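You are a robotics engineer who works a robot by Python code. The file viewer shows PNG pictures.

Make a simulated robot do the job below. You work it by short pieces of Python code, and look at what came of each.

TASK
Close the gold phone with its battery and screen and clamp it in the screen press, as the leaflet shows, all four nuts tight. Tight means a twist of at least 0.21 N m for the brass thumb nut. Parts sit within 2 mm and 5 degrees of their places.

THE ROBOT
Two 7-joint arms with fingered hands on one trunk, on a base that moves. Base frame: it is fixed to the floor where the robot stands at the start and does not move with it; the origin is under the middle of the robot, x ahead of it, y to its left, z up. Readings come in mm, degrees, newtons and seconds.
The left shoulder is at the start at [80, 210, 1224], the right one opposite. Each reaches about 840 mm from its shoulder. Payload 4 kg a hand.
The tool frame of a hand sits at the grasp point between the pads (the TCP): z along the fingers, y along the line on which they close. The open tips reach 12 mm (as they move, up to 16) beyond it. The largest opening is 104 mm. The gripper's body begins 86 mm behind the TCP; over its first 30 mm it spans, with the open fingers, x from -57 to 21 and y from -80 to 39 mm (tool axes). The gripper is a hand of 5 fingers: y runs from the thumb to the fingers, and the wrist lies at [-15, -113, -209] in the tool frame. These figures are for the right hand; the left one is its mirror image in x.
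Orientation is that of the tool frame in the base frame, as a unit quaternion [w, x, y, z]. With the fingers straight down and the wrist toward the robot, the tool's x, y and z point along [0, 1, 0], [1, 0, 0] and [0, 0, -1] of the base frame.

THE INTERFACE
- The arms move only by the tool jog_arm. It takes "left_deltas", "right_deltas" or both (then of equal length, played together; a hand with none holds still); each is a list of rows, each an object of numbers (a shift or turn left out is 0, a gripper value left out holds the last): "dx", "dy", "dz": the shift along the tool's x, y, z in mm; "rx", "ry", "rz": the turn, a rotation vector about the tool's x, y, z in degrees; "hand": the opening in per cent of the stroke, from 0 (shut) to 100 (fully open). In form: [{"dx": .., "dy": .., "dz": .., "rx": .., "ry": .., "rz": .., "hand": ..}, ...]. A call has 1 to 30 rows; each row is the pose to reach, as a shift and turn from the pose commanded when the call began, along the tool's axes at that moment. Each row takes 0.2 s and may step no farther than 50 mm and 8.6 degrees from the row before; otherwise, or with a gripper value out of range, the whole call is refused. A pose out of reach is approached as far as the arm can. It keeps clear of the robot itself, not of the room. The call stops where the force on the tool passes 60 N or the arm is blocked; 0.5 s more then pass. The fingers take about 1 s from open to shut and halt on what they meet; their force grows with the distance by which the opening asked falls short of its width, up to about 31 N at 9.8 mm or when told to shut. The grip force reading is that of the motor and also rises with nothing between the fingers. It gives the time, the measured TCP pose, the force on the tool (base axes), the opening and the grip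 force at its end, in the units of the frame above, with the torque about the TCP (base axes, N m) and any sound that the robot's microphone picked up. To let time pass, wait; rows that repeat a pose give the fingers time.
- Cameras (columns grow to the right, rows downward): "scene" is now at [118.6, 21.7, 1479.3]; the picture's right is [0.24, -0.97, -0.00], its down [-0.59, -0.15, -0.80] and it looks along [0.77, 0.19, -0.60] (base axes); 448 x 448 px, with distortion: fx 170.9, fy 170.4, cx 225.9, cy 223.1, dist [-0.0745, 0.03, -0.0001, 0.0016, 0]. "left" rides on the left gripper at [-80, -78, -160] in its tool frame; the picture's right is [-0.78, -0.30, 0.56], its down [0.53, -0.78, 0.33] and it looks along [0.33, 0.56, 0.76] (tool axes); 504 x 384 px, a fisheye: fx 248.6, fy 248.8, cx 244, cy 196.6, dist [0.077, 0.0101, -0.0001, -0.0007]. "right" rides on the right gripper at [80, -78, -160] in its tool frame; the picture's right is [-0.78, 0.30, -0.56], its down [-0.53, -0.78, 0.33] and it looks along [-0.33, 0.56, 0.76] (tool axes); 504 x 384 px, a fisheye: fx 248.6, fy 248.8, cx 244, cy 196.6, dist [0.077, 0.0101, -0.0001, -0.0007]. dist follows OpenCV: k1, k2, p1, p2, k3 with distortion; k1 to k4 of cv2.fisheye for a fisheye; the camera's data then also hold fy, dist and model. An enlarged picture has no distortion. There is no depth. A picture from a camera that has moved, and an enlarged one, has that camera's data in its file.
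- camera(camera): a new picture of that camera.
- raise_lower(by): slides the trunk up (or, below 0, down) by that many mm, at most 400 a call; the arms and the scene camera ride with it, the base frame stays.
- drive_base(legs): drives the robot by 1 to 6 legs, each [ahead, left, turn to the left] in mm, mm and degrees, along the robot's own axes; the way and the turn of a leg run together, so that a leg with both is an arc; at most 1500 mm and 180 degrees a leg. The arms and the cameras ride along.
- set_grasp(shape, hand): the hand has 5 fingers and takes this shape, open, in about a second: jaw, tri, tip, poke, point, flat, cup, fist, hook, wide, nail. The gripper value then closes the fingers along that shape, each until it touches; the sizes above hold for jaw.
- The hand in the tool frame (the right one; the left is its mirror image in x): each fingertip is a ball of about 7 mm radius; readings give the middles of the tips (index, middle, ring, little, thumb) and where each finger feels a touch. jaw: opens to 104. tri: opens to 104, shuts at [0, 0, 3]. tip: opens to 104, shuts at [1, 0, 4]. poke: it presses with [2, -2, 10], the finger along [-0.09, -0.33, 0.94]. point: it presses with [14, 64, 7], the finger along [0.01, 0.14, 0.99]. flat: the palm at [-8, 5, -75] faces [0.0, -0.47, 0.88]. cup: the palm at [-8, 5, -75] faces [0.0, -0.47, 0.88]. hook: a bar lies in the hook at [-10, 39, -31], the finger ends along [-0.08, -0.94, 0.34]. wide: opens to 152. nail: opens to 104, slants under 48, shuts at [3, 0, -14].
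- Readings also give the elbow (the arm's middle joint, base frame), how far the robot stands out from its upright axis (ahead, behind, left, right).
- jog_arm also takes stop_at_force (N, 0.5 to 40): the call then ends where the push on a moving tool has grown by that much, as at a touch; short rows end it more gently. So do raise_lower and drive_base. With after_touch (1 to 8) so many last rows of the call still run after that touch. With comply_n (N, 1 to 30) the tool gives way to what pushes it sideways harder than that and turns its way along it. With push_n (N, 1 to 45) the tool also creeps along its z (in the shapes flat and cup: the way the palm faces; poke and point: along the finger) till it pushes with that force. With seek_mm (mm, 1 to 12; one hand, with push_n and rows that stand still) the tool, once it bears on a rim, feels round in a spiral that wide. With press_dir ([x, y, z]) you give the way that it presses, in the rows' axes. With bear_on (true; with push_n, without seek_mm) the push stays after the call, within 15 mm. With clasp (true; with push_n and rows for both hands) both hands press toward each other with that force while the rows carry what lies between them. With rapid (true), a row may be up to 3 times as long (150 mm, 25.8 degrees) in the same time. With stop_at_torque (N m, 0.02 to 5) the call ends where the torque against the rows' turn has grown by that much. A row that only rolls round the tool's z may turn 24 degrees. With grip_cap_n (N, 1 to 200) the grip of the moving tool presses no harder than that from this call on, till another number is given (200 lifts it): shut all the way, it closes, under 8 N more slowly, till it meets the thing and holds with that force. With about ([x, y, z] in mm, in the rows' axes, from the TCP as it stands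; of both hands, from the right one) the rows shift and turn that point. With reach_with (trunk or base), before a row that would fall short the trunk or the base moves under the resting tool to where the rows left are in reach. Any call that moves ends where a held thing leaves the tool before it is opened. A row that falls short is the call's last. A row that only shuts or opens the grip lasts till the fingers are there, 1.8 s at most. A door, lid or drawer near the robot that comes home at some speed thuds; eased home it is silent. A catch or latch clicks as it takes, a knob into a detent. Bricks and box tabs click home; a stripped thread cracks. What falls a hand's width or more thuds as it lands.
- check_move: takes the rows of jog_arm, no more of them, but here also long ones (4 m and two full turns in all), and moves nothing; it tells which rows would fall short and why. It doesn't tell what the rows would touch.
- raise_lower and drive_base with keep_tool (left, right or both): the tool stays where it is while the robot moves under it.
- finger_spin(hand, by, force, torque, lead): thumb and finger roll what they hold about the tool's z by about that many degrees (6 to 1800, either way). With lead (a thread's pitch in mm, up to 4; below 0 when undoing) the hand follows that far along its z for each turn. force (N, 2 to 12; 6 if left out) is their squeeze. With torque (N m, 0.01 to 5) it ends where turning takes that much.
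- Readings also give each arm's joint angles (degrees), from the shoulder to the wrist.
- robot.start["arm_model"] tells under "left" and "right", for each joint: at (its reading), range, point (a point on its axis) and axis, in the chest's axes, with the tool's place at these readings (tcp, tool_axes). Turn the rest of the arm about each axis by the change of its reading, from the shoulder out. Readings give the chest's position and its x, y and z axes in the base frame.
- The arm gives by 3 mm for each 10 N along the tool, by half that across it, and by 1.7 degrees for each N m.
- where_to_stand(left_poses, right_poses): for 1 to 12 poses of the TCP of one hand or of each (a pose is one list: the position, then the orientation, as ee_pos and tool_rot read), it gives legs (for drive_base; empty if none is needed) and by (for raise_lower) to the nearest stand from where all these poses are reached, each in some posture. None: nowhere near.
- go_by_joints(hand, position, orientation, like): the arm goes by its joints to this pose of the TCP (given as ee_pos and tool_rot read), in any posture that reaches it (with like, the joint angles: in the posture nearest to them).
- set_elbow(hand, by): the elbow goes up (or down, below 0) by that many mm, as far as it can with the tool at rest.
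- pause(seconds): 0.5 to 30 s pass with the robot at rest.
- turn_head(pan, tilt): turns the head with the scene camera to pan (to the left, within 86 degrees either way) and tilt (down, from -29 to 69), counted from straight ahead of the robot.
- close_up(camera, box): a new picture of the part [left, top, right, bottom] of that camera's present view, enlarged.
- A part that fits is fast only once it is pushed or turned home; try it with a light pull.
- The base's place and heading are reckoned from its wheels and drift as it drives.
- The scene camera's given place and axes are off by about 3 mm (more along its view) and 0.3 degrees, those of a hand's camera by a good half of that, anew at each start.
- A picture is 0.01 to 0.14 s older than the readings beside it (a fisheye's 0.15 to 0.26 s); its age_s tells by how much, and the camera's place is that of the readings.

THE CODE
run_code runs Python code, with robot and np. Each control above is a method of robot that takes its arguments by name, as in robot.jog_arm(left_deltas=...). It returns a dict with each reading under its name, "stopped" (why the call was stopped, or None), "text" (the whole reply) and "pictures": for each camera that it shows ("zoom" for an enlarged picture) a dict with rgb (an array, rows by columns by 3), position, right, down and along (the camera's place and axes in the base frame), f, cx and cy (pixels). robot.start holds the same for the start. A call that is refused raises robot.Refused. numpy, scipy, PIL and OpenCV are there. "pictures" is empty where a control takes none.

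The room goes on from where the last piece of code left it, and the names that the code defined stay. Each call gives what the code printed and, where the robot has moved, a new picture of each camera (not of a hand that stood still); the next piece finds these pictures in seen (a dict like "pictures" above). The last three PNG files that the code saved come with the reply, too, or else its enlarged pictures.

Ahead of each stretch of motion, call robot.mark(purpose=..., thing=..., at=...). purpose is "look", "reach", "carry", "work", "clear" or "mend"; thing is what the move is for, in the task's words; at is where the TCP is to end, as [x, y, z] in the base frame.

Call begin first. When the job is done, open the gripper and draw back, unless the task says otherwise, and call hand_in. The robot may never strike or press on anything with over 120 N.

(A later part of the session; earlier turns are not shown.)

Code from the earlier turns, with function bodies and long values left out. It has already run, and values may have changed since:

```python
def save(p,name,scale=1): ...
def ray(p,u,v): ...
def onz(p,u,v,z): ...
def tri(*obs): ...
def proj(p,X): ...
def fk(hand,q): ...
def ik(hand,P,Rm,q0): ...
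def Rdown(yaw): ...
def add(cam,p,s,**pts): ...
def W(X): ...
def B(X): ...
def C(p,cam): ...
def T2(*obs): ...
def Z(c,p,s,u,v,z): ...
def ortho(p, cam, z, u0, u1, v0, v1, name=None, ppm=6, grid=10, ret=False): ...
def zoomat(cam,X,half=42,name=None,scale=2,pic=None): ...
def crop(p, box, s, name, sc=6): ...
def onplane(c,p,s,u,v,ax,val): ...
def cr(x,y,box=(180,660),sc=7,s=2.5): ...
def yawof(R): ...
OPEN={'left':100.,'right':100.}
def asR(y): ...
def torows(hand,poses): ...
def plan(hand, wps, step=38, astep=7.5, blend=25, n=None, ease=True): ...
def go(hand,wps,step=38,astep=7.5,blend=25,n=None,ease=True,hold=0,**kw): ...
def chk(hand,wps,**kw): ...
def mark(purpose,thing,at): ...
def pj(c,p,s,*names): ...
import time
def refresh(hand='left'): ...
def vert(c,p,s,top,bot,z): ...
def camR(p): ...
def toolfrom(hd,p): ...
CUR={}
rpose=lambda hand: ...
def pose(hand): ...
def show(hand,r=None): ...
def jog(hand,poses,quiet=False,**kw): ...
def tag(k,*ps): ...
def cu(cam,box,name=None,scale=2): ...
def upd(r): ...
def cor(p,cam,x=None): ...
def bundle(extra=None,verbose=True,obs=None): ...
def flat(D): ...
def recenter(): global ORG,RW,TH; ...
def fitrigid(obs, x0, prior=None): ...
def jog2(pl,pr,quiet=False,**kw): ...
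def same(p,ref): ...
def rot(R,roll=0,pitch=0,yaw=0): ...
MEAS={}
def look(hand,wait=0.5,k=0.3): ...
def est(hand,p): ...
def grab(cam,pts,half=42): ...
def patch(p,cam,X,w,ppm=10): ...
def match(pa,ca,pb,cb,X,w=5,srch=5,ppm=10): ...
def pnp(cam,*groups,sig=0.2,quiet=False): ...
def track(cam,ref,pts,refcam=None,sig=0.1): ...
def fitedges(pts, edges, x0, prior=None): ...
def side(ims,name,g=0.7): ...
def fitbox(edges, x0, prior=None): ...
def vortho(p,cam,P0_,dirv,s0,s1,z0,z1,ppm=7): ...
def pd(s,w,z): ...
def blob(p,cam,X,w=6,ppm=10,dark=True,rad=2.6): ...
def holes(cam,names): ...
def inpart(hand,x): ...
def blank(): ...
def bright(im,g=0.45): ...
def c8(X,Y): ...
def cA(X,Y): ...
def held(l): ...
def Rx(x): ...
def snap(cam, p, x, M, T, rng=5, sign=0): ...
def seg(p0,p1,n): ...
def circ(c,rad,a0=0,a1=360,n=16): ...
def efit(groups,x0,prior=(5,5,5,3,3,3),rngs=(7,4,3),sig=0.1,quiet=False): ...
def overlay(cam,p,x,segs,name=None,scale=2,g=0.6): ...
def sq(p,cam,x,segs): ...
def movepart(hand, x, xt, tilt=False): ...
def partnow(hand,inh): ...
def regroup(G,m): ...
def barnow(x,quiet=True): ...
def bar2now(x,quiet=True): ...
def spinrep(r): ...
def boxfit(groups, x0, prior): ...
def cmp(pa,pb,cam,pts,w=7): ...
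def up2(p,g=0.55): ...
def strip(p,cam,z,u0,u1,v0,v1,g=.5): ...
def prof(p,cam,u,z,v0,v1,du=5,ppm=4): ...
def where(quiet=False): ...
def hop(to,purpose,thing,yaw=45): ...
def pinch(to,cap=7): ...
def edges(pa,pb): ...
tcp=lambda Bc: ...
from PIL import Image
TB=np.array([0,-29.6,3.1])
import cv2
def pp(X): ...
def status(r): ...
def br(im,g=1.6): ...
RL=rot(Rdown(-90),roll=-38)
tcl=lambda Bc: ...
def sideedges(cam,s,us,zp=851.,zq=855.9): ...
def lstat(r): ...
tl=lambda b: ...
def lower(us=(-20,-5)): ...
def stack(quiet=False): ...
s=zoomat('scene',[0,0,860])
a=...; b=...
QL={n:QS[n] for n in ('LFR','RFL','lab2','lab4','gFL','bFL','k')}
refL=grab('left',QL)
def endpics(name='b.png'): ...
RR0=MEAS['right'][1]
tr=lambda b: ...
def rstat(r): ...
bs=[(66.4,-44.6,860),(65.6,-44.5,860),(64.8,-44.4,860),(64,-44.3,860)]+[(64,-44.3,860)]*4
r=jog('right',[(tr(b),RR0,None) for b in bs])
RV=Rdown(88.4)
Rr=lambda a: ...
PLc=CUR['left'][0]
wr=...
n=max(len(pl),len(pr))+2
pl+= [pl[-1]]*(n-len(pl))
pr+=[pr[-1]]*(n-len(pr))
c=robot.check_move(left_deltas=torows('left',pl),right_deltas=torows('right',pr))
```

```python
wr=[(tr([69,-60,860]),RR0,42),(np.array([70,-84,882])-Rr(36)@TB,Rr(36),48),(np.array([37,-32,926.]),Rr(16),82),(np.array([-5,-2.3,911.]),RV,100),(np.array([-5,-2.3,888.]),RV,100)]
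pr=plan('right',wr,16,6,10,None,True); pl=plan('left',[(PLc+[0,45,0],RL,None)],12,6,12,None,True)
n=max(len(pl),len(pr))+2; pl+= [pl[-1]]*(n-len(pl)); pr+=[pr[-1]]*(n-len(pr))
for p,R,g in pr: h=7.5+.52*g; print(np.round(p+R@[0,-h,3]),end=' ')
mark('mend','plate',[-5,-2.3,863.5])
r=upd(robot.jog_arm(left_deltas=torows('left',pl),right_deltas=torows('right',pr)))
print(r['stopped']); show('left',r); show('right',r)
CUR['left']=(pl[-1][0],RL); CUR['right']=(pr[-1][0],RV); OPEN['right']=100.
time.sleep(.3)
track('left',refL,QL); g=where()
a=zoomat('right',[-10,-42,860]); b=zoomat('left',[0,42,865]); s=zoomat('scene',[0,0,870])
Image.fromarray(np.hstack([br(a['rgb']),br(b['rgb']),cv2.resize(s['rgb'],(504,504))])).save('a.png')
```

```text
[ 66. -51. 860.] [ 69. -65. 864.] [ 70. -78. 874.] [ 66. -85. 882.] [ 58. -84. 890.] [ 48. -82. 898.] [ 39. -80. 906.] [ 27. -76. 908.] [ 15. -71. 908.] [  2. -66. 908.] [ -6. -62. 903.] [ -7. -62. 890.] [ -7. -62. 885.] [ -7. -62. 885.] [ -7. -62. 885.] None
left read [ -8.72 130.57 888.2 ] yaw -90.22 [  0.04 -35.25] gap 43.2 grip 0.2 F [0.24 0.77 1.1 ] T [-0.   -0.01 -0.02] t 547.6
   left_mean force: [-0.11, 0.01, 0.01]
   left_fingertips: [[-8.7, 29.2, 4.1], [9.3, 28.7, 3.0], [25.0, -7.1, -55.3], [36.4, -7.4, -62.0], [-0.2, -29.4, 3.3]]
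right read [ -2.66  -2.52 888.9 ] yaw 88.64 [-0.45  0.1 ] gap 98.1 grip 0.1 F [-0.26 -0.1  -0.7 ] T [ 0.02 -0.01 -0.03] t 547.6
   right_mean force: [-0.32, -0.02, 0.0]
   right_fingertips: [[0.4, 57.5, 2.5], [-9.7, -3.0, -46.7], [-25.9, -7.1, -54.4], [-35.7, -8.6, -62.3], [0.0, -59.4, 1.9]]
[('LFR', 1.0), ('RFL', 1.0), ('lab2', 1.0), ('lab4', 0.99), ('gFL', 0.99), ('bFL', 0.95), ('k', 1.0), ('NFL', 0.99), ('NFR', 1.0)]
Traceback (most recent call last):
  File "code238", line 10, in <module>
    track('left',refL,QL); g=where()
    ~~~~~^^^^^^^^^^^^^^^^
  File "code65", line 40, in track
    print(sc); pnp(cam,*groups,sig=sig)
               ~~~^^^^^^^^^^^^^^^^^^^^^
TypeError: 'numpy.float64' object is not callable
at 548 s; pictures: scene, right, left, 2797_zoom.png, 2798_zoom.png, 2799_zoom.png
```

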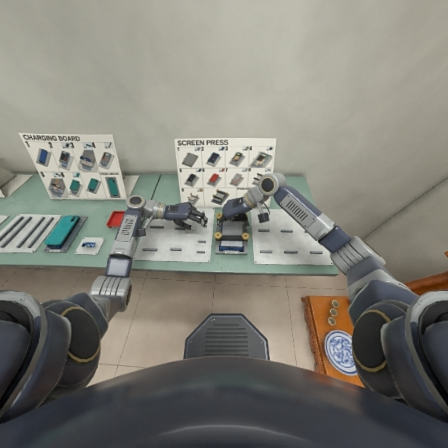

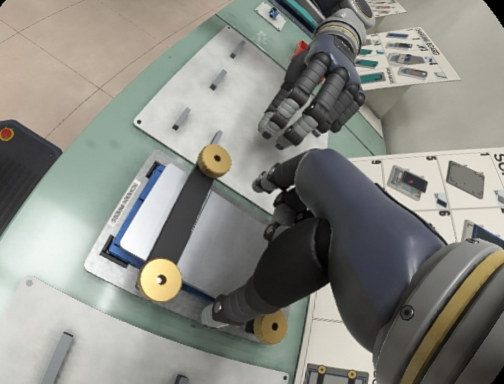

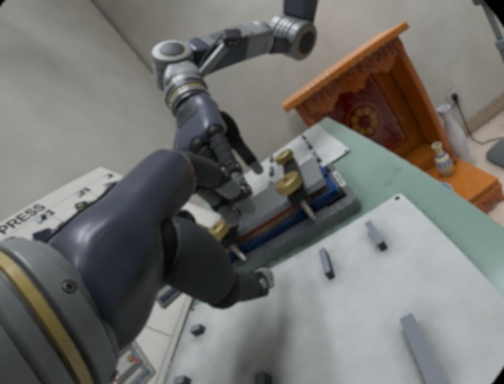

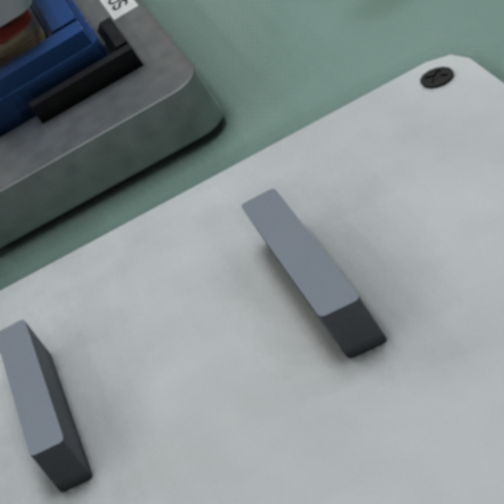

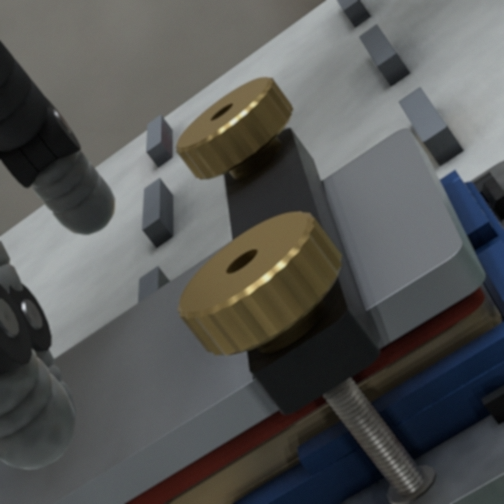

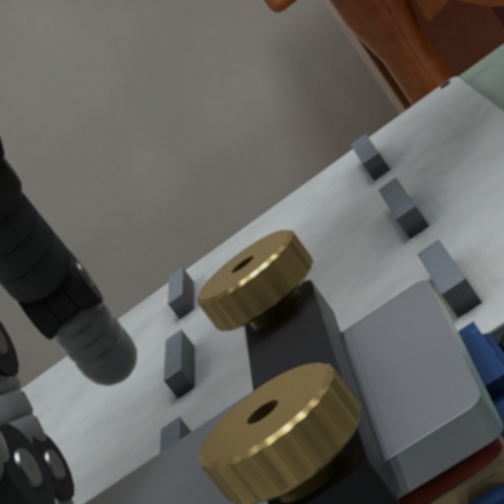

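```python
print(type(pnp))
import dis
def names(c): 
    s=set(c.co_names)
    for k in c.co_consts:
        if hasattr(k,'co_names'): s|=names(k)
    return s
if callable(pnp):
    print({n:type(globals().get(n)).__name__ for n in names(pnp.__code__) if n in globals()})
    print(pnp.__code__.co_filename)
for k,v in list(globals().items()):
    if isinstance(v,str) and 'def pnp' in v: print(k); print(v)
```

```text
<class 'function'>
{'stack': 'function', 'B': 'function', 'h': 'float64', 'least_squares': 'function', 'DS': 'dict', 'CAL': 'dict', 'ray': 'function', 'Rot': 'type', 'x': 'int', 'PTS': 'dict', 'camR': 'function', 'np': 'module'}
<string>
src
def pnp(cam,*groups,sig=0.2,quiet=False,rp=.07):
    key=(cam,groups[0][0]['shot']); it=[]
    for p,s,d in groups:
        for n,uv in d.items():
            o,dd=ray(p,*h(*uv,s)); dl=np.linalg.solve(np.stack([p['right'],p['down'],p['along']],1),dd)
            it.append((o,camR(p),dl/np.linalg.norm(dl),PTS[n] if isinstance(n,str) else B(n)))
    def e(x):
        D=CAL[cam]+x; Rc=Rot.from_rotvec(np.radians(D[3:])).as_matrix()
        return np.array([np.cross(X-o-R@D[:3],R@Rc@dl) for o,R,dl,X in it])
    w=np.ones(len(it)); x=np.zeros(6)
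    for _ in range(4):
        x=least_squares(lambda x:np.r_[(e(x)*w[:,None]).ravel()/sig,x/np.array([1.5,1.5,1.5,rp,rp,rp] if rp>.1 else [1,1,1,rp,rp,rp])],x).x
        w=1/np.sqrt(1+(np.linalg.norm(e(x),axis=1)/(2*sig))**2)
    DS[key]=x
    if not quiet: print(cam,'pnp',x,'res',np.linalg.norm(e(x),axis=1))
at 548 s; pictures: none, as the robot has not moved
```

```python
h=lambda u,v,s=2: ((u+0.5)/s-0.5,(v+0.5)/s-0.5)
import types
def gl(c):
    s={i.argval for i in dis.get_instructions(c) if i.opname=='LOAD_GLOBAL'}
    for k in c.co_consts:
        if hasattr(k,'co_names'): s|=gl(k)
    return s
us=set()
for k,v in list(globals().items()):
    if isinstance(v,types.FunctionType) and v.__globals__ is globals(): us|=gl(v.__code__)
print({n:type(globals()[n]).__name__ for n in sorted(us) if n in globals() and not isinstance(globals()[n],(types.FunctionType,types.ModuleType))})
track('left',refL,QL); gg=where()
a=zoomat('right',[-10,-42,860]); b=zoomat('left',[0,42,865]); s=zoomat('scene',[0,0,870])
Image.fromarray(np.hstack([br(a['rgb']),br(b['rgb']),cv2.resize(s['rgb'],(504,504))])).save('a.png')
def plateR(x0,show_=False):
    pa=zoomat('right',[-70,-22,863.8]); pb=zoomat('right',[-70,22,863.8]); pc=zoomat('right',[-25,-38,863.8]); pd=zoomat('right',[-25,36,863.8])
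    return pa,pb,pc,pd
ps=plateR(0)
side([ortho(ps[1],'right',863.8,-90,-55,0,50,ppm=12,grid=2),ortho(ps[0],'right',863.8,-90,-55,-50,0,ppm=12,grid=2)],'b.png')
L,li=sideedges('left',1,(-69,-22,-12,-2)); print(L)
```

```text
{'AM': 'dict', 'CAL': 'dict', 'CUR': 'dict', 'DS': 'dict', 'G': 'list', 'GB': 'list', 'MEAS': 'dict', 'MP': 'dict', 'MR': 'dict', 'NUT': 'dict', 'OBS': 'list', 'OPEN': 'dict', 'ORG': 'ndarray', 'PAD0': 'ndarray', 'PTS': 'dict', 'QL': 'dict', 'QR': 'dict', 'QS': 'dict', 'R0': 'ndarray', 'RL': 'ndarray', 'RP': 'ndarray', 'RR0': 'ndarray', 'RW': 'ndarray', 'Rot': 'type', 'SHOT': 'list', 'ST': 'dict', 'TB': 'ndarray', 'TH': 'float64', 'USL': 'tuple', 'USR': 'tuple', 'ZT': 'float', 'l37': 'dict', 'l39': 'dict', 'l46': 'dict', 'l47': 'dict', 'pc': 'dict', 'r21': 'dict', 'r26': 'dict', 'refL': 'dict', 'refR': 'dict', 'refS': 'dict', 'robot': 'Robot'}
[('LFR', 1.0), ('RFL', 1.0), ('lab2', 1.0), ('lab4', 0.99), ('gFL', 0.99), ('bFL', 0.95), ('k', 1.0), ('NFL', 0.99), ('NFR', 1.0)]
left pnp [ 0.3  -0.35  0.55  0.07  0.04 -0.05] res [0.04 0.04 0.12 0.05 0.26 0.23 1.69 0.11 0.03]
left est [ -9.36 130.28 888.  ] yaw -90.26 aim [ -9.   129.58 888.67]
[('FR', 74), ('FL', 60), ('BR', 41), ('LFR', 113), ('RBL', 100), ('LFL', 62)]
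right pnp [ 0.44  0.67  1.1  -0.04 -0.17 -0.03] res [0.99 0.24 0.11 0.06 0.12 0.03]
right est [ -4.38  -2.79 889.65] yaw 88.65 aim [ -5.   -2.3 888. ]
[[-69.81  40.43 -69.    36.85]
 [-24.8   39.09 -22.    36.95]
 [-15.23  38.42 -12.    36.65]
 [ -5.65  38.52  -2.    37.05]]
at 548 s; pictures: a.png, b.png
```

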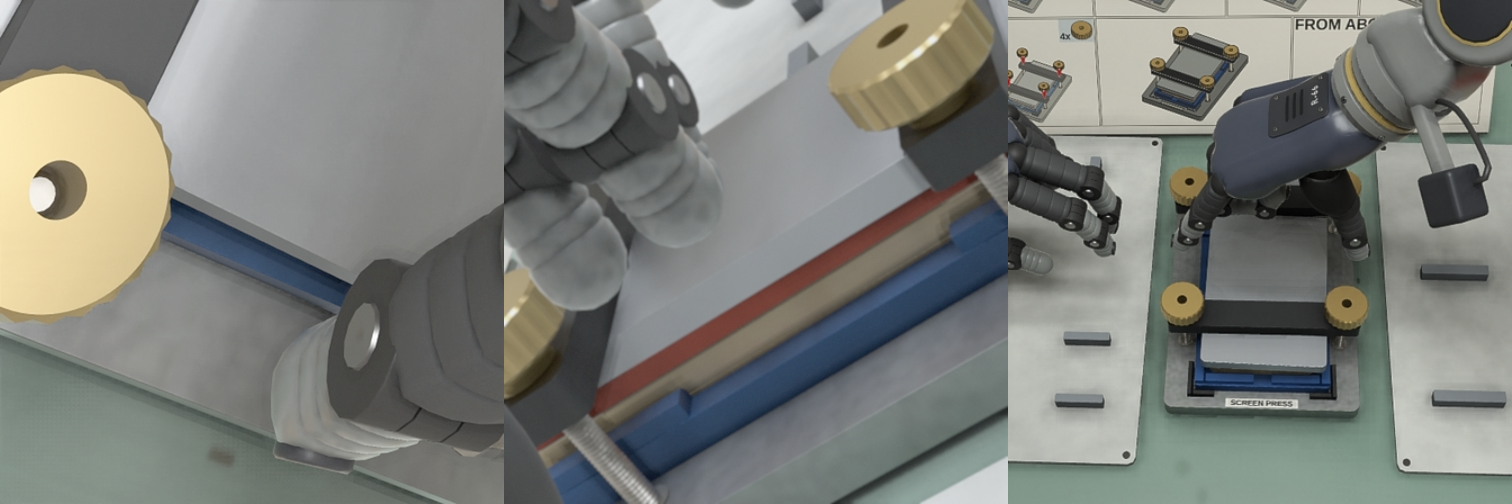

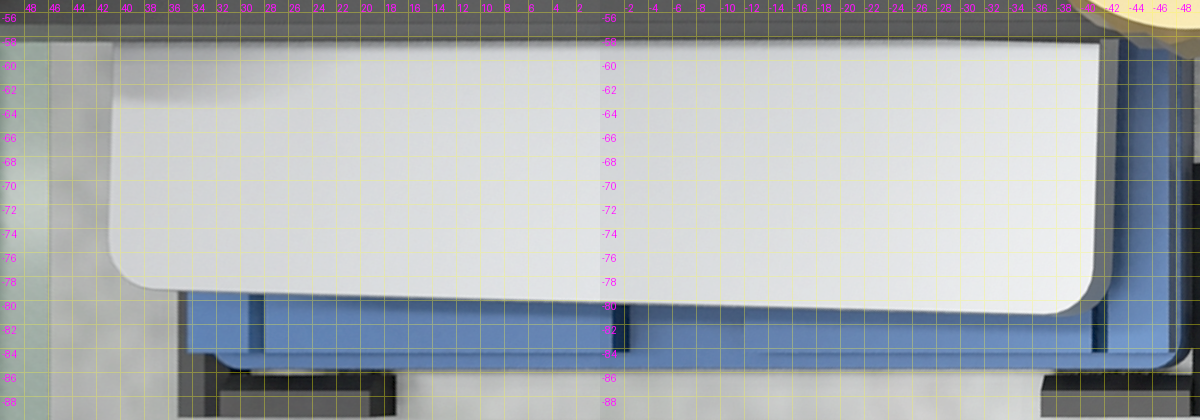

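```python
XP=np.array([1.8,-2.4,863.8,0,0,-1.7,82,41.])
def platefit(img=True):
    global XP
    pa=zoomat('right',[-70,-22,863.8]); pb=zoomat('right',[-70,22,863.8]); pc_=zoomat('right',[-25,-38,863.8]); pd=zoomat('right',[-25,36,863.8])
    gs=[('right',pa,(0,-1,-32,-5,0)),('right',pb,(0,-1,5,32,0)),('right',pa,(1,-1,-76,-63,0)),('right',pb,(1,1,-76,-66,0))]
    x0=XP.copy(); x0[2]=863.8; x0[3:5]=0; x0[6:]=82,41
    XP,segs=boxfit(gs,x0,[3,3,.3,.1,.1,3,.01,.2])
    if img: side([ortho(pb,'right',863.8,-90,-55,0,50,ppm=12,grid=2),ortho(pa,'right',863.8,-90,-55,-50,0,ppm=12,grid=2)],'b.png')
    return XP
platefit(False)
mark('mend','plate',[-4,-1.7,863.3])
r=go('right',[(np.array([-4,-1.7,863.0]),Rdown(88.3),96)],step=9,hold=1,stop_at_force=8)
print(r['stopped'])
if not r['stopped']:
    time.sleep(.3); gg=where(); P,R=MEAS['right']
    print('tips',[np.round(P+R@np.array(t),1) for t in (r['right_fingertips'][0],r['right_fingertips'][4])])
    a=zoomat('right',[-5,-42,860]); b=zoomat('left',[0,42,860]); s=zoomat('scene',[0,0,870])
    Image.fromarray(np.hstack([br(a['rgb']),br(b['rgb']),cv2.resize(s['rgb'],(504,504))])).save('a.png')
```

```text
box [  1.8   -2.24 863.81   0.     0.    -1.58  82.    41.03] res [ 0. -0.  0. -0.]
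right read [ -2.88  -2.53 861.4 ] yaw 88.05 [-0.05 -0.22] gap 96.7 grip 0.0 F [-0.49 -0.11  0.  ] T [ 0.01  0.03 -0.03] t 549.2
   right_fingertips: [[0.2, 55.2, 2.1], [-9.7, -3.0, -46.7], [-25.9, -7.1, -54.4], [-35.7, -8.6, -62.3], [-0.4, -57.9, 2.1]]
None
[('FR', 67), ('FL', 51), ('BR', 45), ('LFR', 132), ('LFL', 77)]
right pnp [ 1.17  0.15 -0.77 -0.01 -0.01 -0.01] res [0.68 0.35 0.04 0.2  0.11]
right est [ -3.8   -2.55 863.44] yaw 88.10 aim [ -4.   -1.7 863. ]
tips [array([ -2.2,  52.6, 860.9]), array([ -5.3, -60.4, 861.8])]
at 549 s; pictures: scene, right, a.png
```

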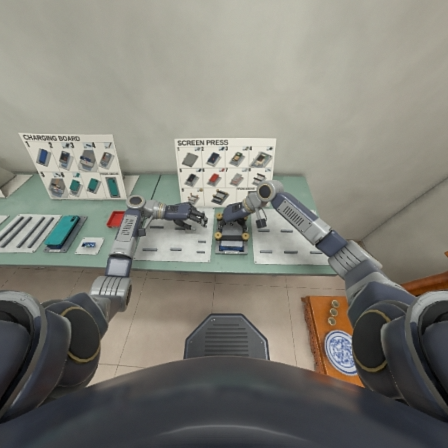

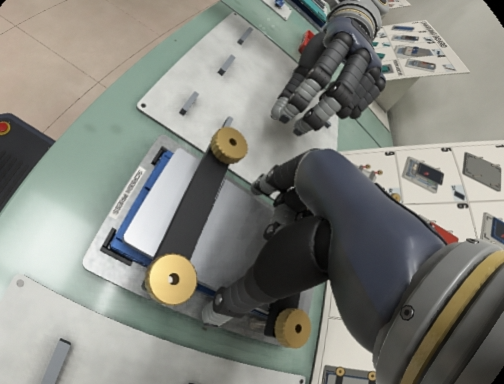

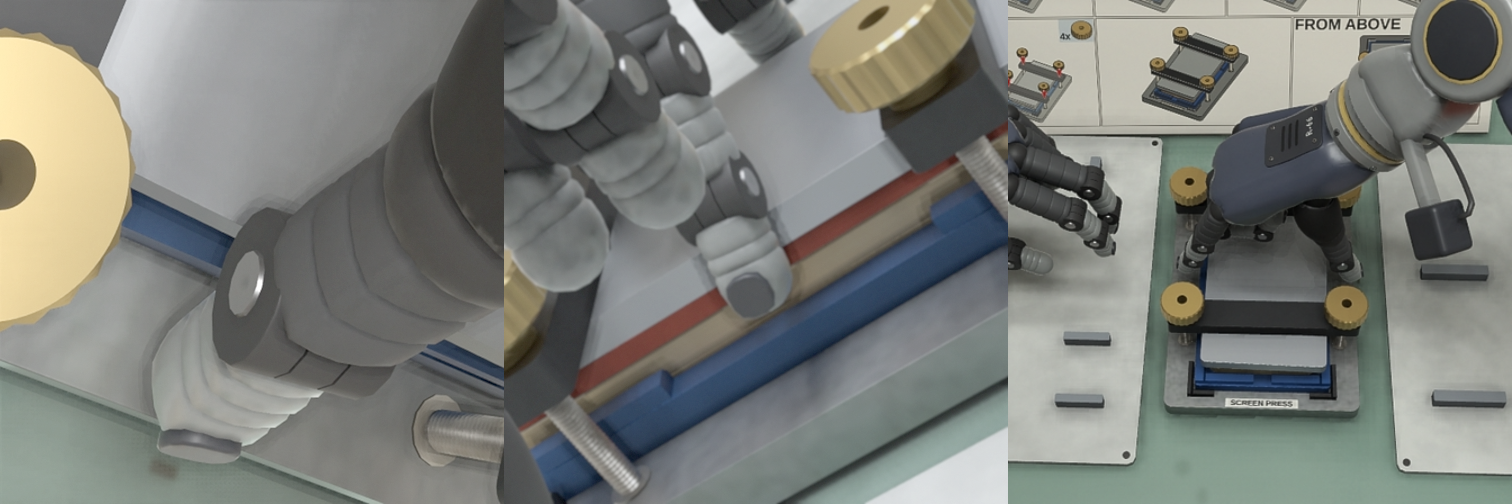

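```python
P,R=CUR['right']
r=jog('right',[(P+[0,1.2,.3],R,86),(P+[0,1.2,.3],R,80),(P+[0,1.2,.3],R,0),(P+[0,1.2,.3],R,0),(P+[0,1.2,.3],R,0)],grip_cap_n=22)
def pstat(r):
    time.sleep(.3); c0=CUR.get('right'); gg=where(); P,R=MEAS['right']
    if c0 is not None: CUR['right']=c0; print('aim',c0[0],'yaw %.2f'%yawof(c0[1]))
    print('touch',[np.round(P+R@np.array(t),1) for t in r.get('right_touch',[]) if t])
    platefit(); track('left',refL,QL)
    L,li=sideedges('left',1,(-69,-24,14)); print('left edges (plate u,v; pad u,v)',np.round(L,1).tolist())
    Image.fromarray(np.hstack([br(li[1]['rgb']),br(li[0]['rgb'])])).save('a.png')
pstat(r)
```

```text
right read [ -3.01  -2.58 861.5 ] yaw 88.05 [-0.02 -0.58] gap 83.5 grip 22.1 F [-0.31 -3.37  0.3 ] T [-0.09 -0.01  0.01] t 551.4
   right_mean force: [0.28, -1.1, -0.09]
   right_fingertips: [[0.1, 44.5, 5.2], [-9.0, -3.6, -55.4], [-25.3, -7.5, -62.6], [-36.0, -7.1, -67.4], [-0.5, -45.4, 2.8]]
   right_touch: [[0.6, 40.9, 2.8], -, -, -, [-0.1, -40.9, 2.3]]
[('FR', 74), ('FL', 46), ('BR', 44), ('LFR', 119), ('LFL', 78)]
right pnp [ 0.89  1.13 -0.27 -0.05  0.03 -0.02] res [0.86 0.27 0.06 0.12 0.08]
right est [ -3.88  -2.75 862.98] yaw 88.10 aim [ -3.8   -1.35 863.74]
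aim [ -3.8   -1.35 863.74] yaw 88.10
touch [array([ -3.1,  38.1, 859.7]), array([ -5.1, -43.7, 861.2])]
box [  1.75  -2.33 863.83   0.     0.    -1.67  82.    41.06] res [-0.  0.  0. -0.]
[('LFR', 1.0), ('RFL', 1.0), ('lab2', 1.0), ('lab4', 0.99), ('gFL', 0.99), ('bFL', 0.95), ('k', 1.0), ('NFL', 0.99), ('NFR', 1.0)]
left pnp [ 0.38 -0.42  0.49  0.07  0.03 -0.05] res [0.04 0.04 0.11 0.05 0.23 0.21 1.72 0.1  0.02]
left est [ -9.43 129.95 887.99] yaw -90.26 aim [ -9.   129.58 888.67]
left edges (plate u,v; pad u,v) [[-69.8, 40.2, -69.0, 36.8], [-26.7, 38.7, -24.0, 36.6], [9.7, 37.8, 14.0, 37.0]]
at 551 s; pictures: scene, right, b.png, a.png
```

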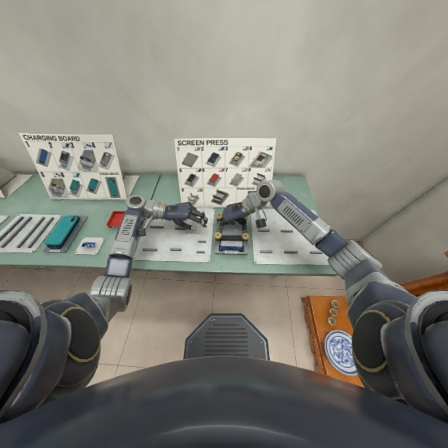

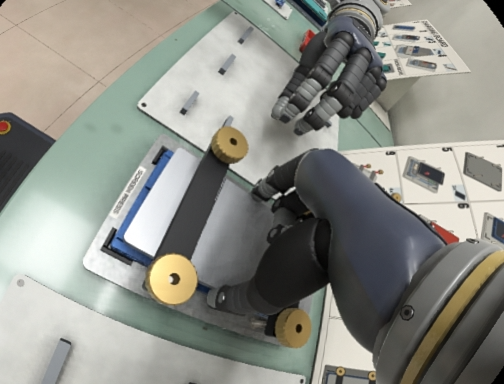

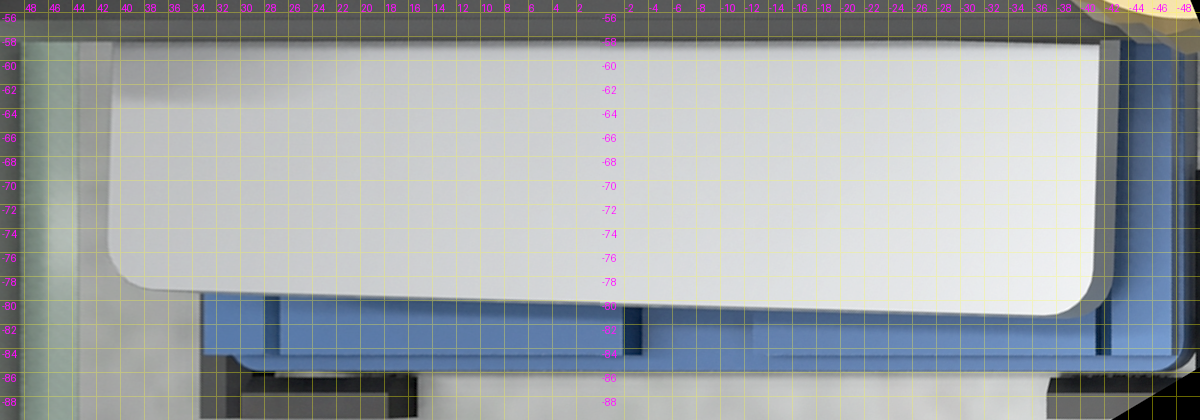

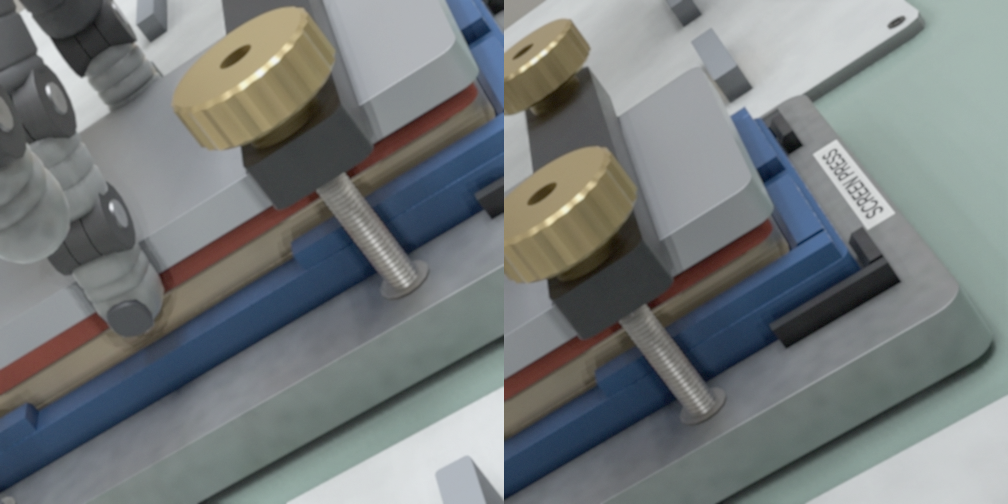

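```python
P,R=CUR['right']; PG=P.copy(); RG=R.copy()
def pp_(du,dv,dz,dy): return (PG+[du,dv,dz],rot(RG,yaw=dy),0)
r=jog('right',[pp_(0,0,1.5,0),pp_(0,0,3,0),pp_(0,0,3.5,0),pp_(-.5,.6,3.5,.6),pp_(-1,1.2,3.5,1.2),pp_(-1.5,1.8,3.5,1.8),pp_(-1.5,1.8,3.5,1.8),pp_(-1.5,1.8,3.5,1.8),pp_(-1.5,1.8,3.5,1.8)])
pstat(r)
```

```text
right read [ -4.33  -2.09 862.4 ] yaw 89.45 [ 0.09 -0.14] gap 82.9 grip 22.3 F [ 1.53 -5.62 -7.5 ] T [-0.04  0.01 -0.16] t 553.3
   right_mean force: [4.59, -3.98, -7.09]
   right_fingertips: [[-0.3, 44.2, 5.3], [-9.1, -2.0, -58.4], [-24.6, -3.6, -64.4], [-36.9, -4.7, -71.2], [1.9, -46.2, 3.0]]
   right_touch: [[-0.8, 40.1, 3.0], -, -, -, [1.2, -41.5, 1.8]]
[('FR', 72), ('FL', 51), ('BR', 45), ('LFR', 125), ('LFL', 73)]
right pnp [ 1.19 -0.34  0.06 -0.02 -0.04 -0.14] res [0.74 0.33 0.06 0.22 0.12]
right est [ -4.31  -1.78 863.93] yaw 89.56 aim [ -5.3    0.45 867.24]
aim [ -5.3    0.45 867.24] yaw 89.90
touch [array([ -3.2,  38.3, 860.7]), array([ -5.8, -43.3, 862.4])]
box [  1.65  -2.12 863.83   0.     0.    -1.55  82.    41.05] res [ 0. -0.  0. -0.]
[('LFR', 1.0), ('RFL', 1.0), ('lab2', 1.0), ('lab4', 0.99), ('gFL', 0.99), ('bFL', 0.95), ('k', 1.0), ('NFL', 0.99), ('NFR', 1.0)]
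left pnp [-0.24 -0.51  1.71  0.06  0.12  0.03] res [0.07 0.12 0.12 0.03 0.31 0.2  1.69 0.02 0.08]
left est [ -8.91 129.4  887.65] yaw -90.19 aim [ -9.   129.58 888.67]
left edges (plate u,v; pad u,v) [[-69.8, 40.6, -69.0, 37.0], [-26.7, 39.1, -24.0, 37.0], [9.7, 38.2, 14.0, 37.4]]
at 553 s; pictures: scene, b.png, a.png
```

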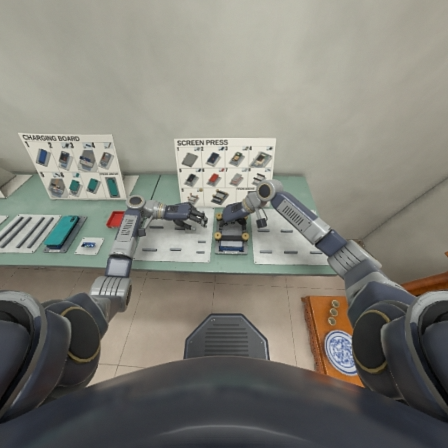

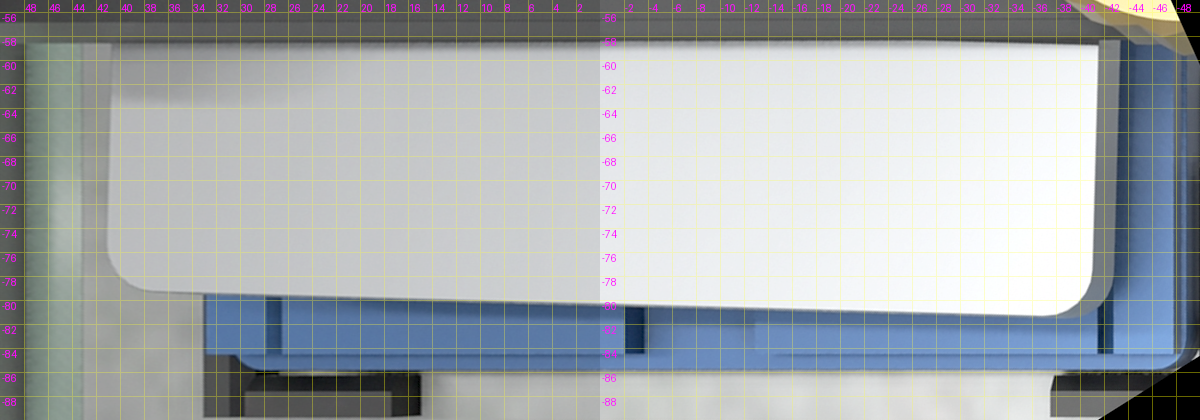

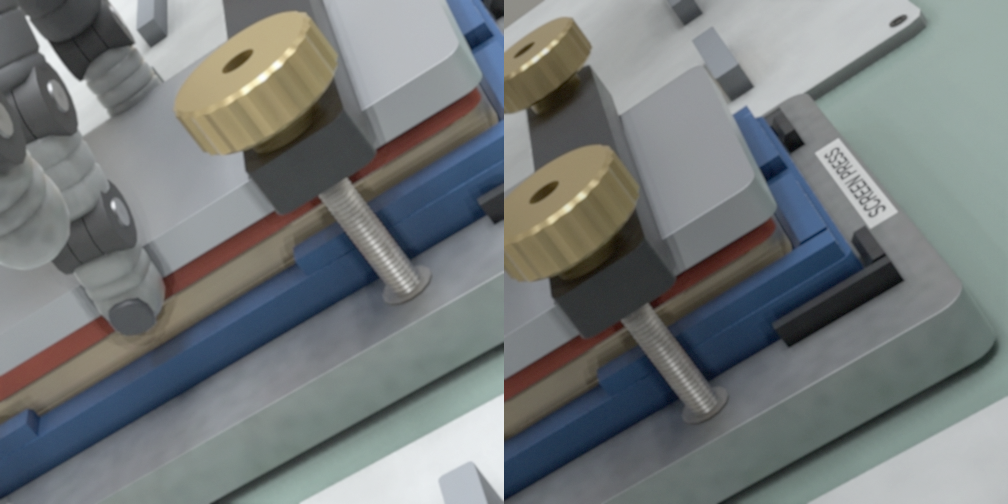

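```python
r=jog('right',[pp_(-1.5,1.6,z,1.8) for z in (4.5,5.5,6.5,6.5,6.5,6.5,6.5)])
pstat(r)
```

```text
right read [ -4.16  -0.74 863.8 ] yaw 89.69 [ 0.06 -0.25] gap 82.9 grip 22.2 F [  1.79  -4.31 -10.6 ] T [ 0.06  0.03 -0.18] t 554.8
   right_mean force: [3.23, -3.13, -10.56]
   right_fingertips: [[-0.3, 44.2, 5.3], [-9.1, -2.0, -58.4], [-24.6, -3.6, -64.4], [-36.9, -4.7, -71.2], [-0.1, -46.1, 3.5]]
   right_touch: [[-0.5, 40.8, 2.8], -, -, -, [0.1, -41.3, 1.9]]
[('FR', 70), ('FL', 53), ('BR', 44), ('LFR', 133), ('LFL', 75)]
right pnp [-0.04 -0.33 -0.71 -0.   -0.08  0.03] res [0.82 0.27 0.05 0.13 0.09]
right est [ -4.71  -1.91 864.77] yaw 89.72 aim [ -5.3    0.25 870.24]
aim [ -5.3    0.25 870.24] yaw 89.90
touch [array([ -4. ,  38.9, 861.7]), array([ -5. , -43.2, 863.1])]
box [  1.62  -2.08 863.82   0.     0.    -1.53  82.    41.04] res [ 0. -0.  0. -0.]
[('LFR', 1.0), ('RFL', 1.0), ('lab2', 1.0), ('lab4', 0.99), ('gFL', 0.99), ('bFL', 0.95), ('k', 1.0), ('NFL', 0.99), ('NFR', 1.0)]
left pnp [-0.15 -0.57  1.7   0.06  0.12  0.03] res [0.09 0.11 0.14 0.02 0.26 0.18 1.76 0.01 0.14]
left est [ -8.89 129.65 887.54] yaw -90.17 aim [ -9.   129.58 888.67]
left edges (plate u,v; pad u,v) [[-69.8, 40.5, -69.0, 37.0], [-26.7, 39.1, -24.0, 37.0], [9.7, 38.2, 14.0, 37.4]]
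at 555 s; pictures: scene, b.png, a.png
```

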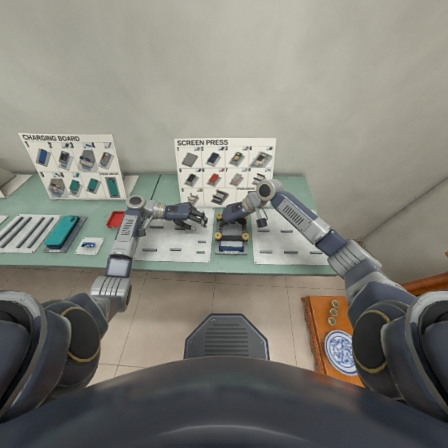

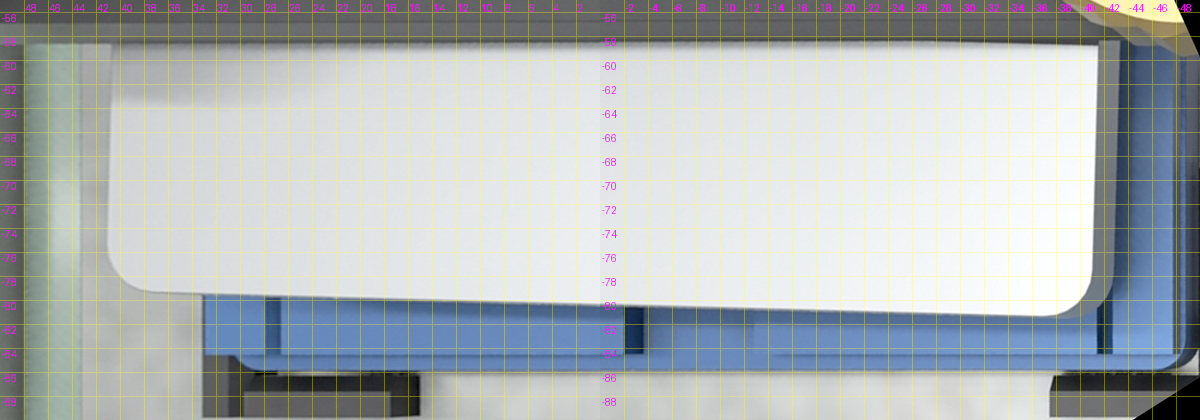

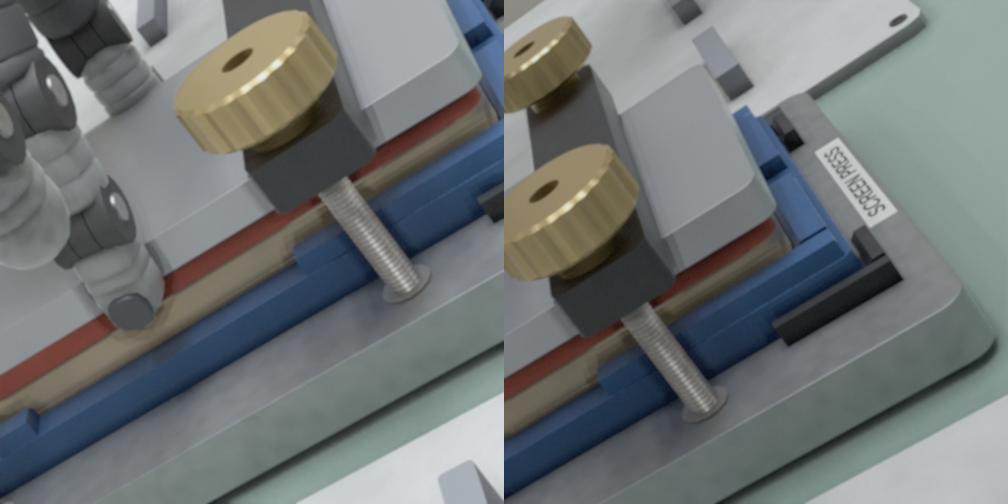

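```python
r=jog('right',[pp_(-1.5,1.6,z,1.8) for z in (6.5,6.5,7.5,8.5,9.5,10,10,10,10,10)],grip_cap_n=31)
pstat(r)
```

```text
right read [ -5.8    3.17 874.9 ] yaw 90.14 [ 0.22 -0.05] gap 3.5 grip 0.0 F [-0.17 -0.14  3.8 ] T [-0.01  0.01 -0.01] t 557.1
   right_mean force: [1.03, -1.64, -3.33]
   right_fingertips: [[1.0, 7.9, 3.1], [-9.2, -4.0, -47.1], [-25.2, -6.8, -56.1], [-35.8, -9.1, -62.3], [0.6, -11.7, 3.5]]
   right_touch: [[3.7, 10.4, 12.3], -, -, -, [2.8, -16.1, 12.5]]
   stopped in row 10 (right hand): the held thing left the tool; the commanded pose is now the measured one
[('FR', 74), ('FL', 56), ('BL', 30), ('BR', 42), ('LFR', 130), ('LFL', 78)]
right pnp [ 0.13  1.13 -0.99  0.   -0.11 -0.03] res [0.9  0.25 3.91 0.07 0.09 0.09]
right est [ -5.78   1.52 875.41] yaw 90.06 aim [ -5.8    3.17 874.9 ]
touch [array([ -9.5,  11.9, 863.1]), array([ -8.5, -14.6, 862.9])]
box [  1.83  -2.45 863.82   0.     0.    -1.39  82.    41.03] res [ 0. -0.  0. -0.]
[('LFR', 1.0), ('RFL', 1.0), ('lab2', 1.0), ('lab4', 0.99), ('gFL', 0.99), ('bFL', 0.94), ('k', 0.0), ('NFL', 0.99), ('NFR', 1.0)]
left pnp [-1.46 -0.06  2.19  0.03  0.   -0.03] res [0.04 0.06 0.07 0.04 0.28 0.13 0.05 0.05]
left est [ -9.32 130.2  887.91] yaw -90.28 aim [ -9.   129.58 888.67]
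left edges (plate u,v; pad u,v) [[-69.8, 39.9, -69.0, 36.4], [-26.7, 38.8, -24.0, 36.8], [9.7, 37.7, 14.0, 37.0]]
at 557 s; pictures: scene, right, b.png, a.png
```

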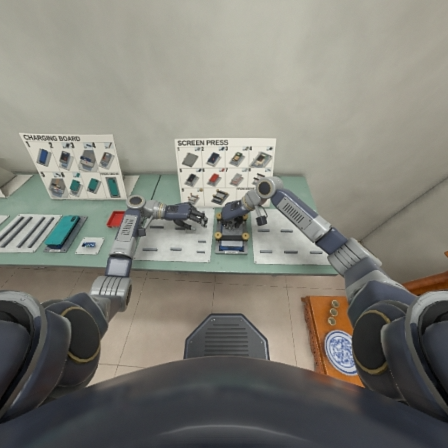

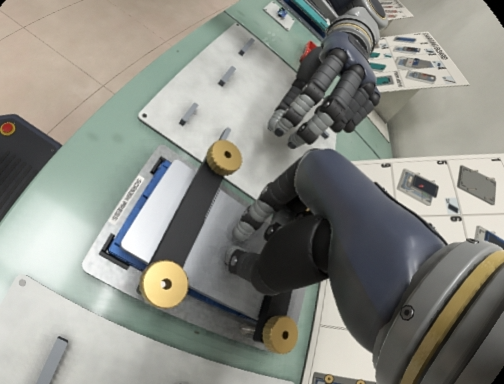

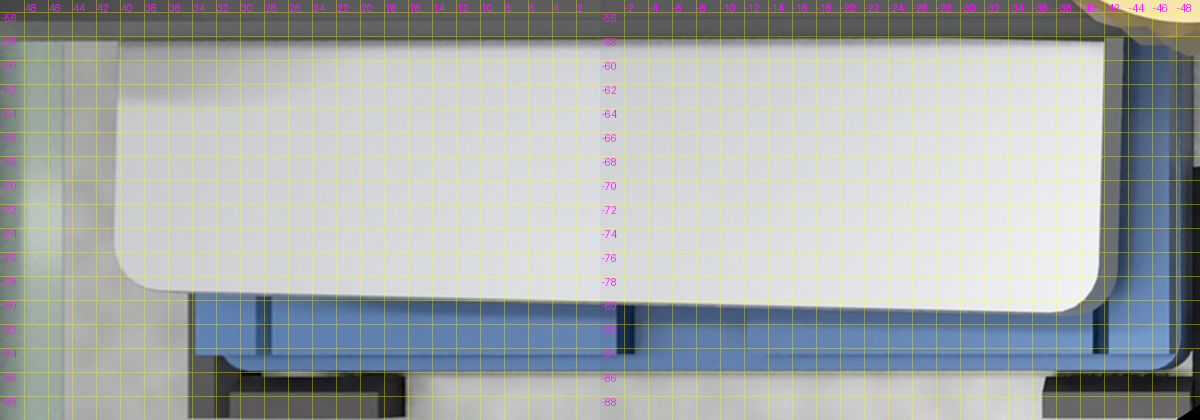

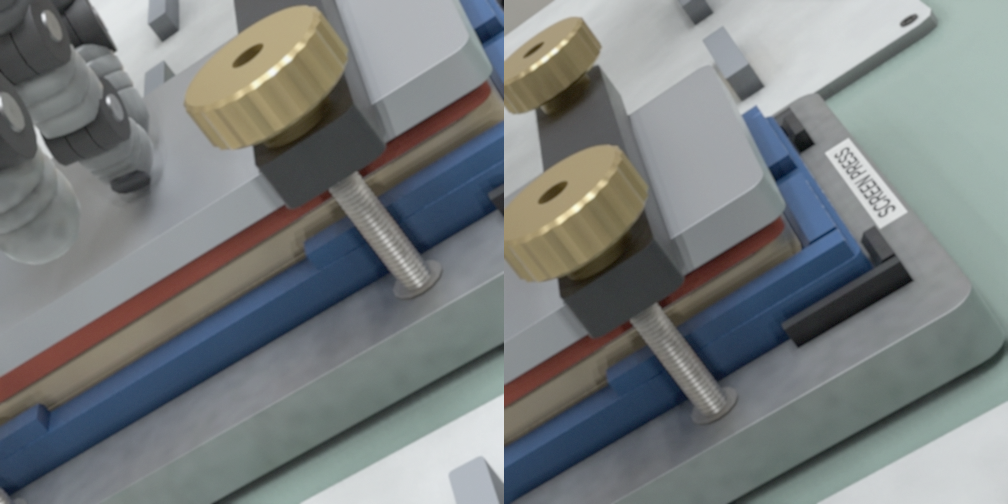

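```python
pn=zoomat('left',[-48,55,876],half=24); pm=zoomat('left',[-48,-50,878],half=24)
print(pn['rgb'].shape, W(np.array(cor(pn,'left')['position'])))
Image.fromarray(np.hstack([br(pn['rgb'],2.2),br(pm['rgb'],2.2)])).resize((1800,900),Image.BICUBIC).save('a.png')
pr_=zoomat('right',[-48,55,876])
side([ortho(pn,'left',873.8,-62,-34,45,75,ppm=24,grid=2),ortho(pr_,'right',873.8,-62,-34,30,75,ppm=24,grid=2)],'b.png',g=.45)
```

```text
(504, 504, 3) [-88.14 288.72 966.58]
at 557 s; pictures: a.png, b.png
```

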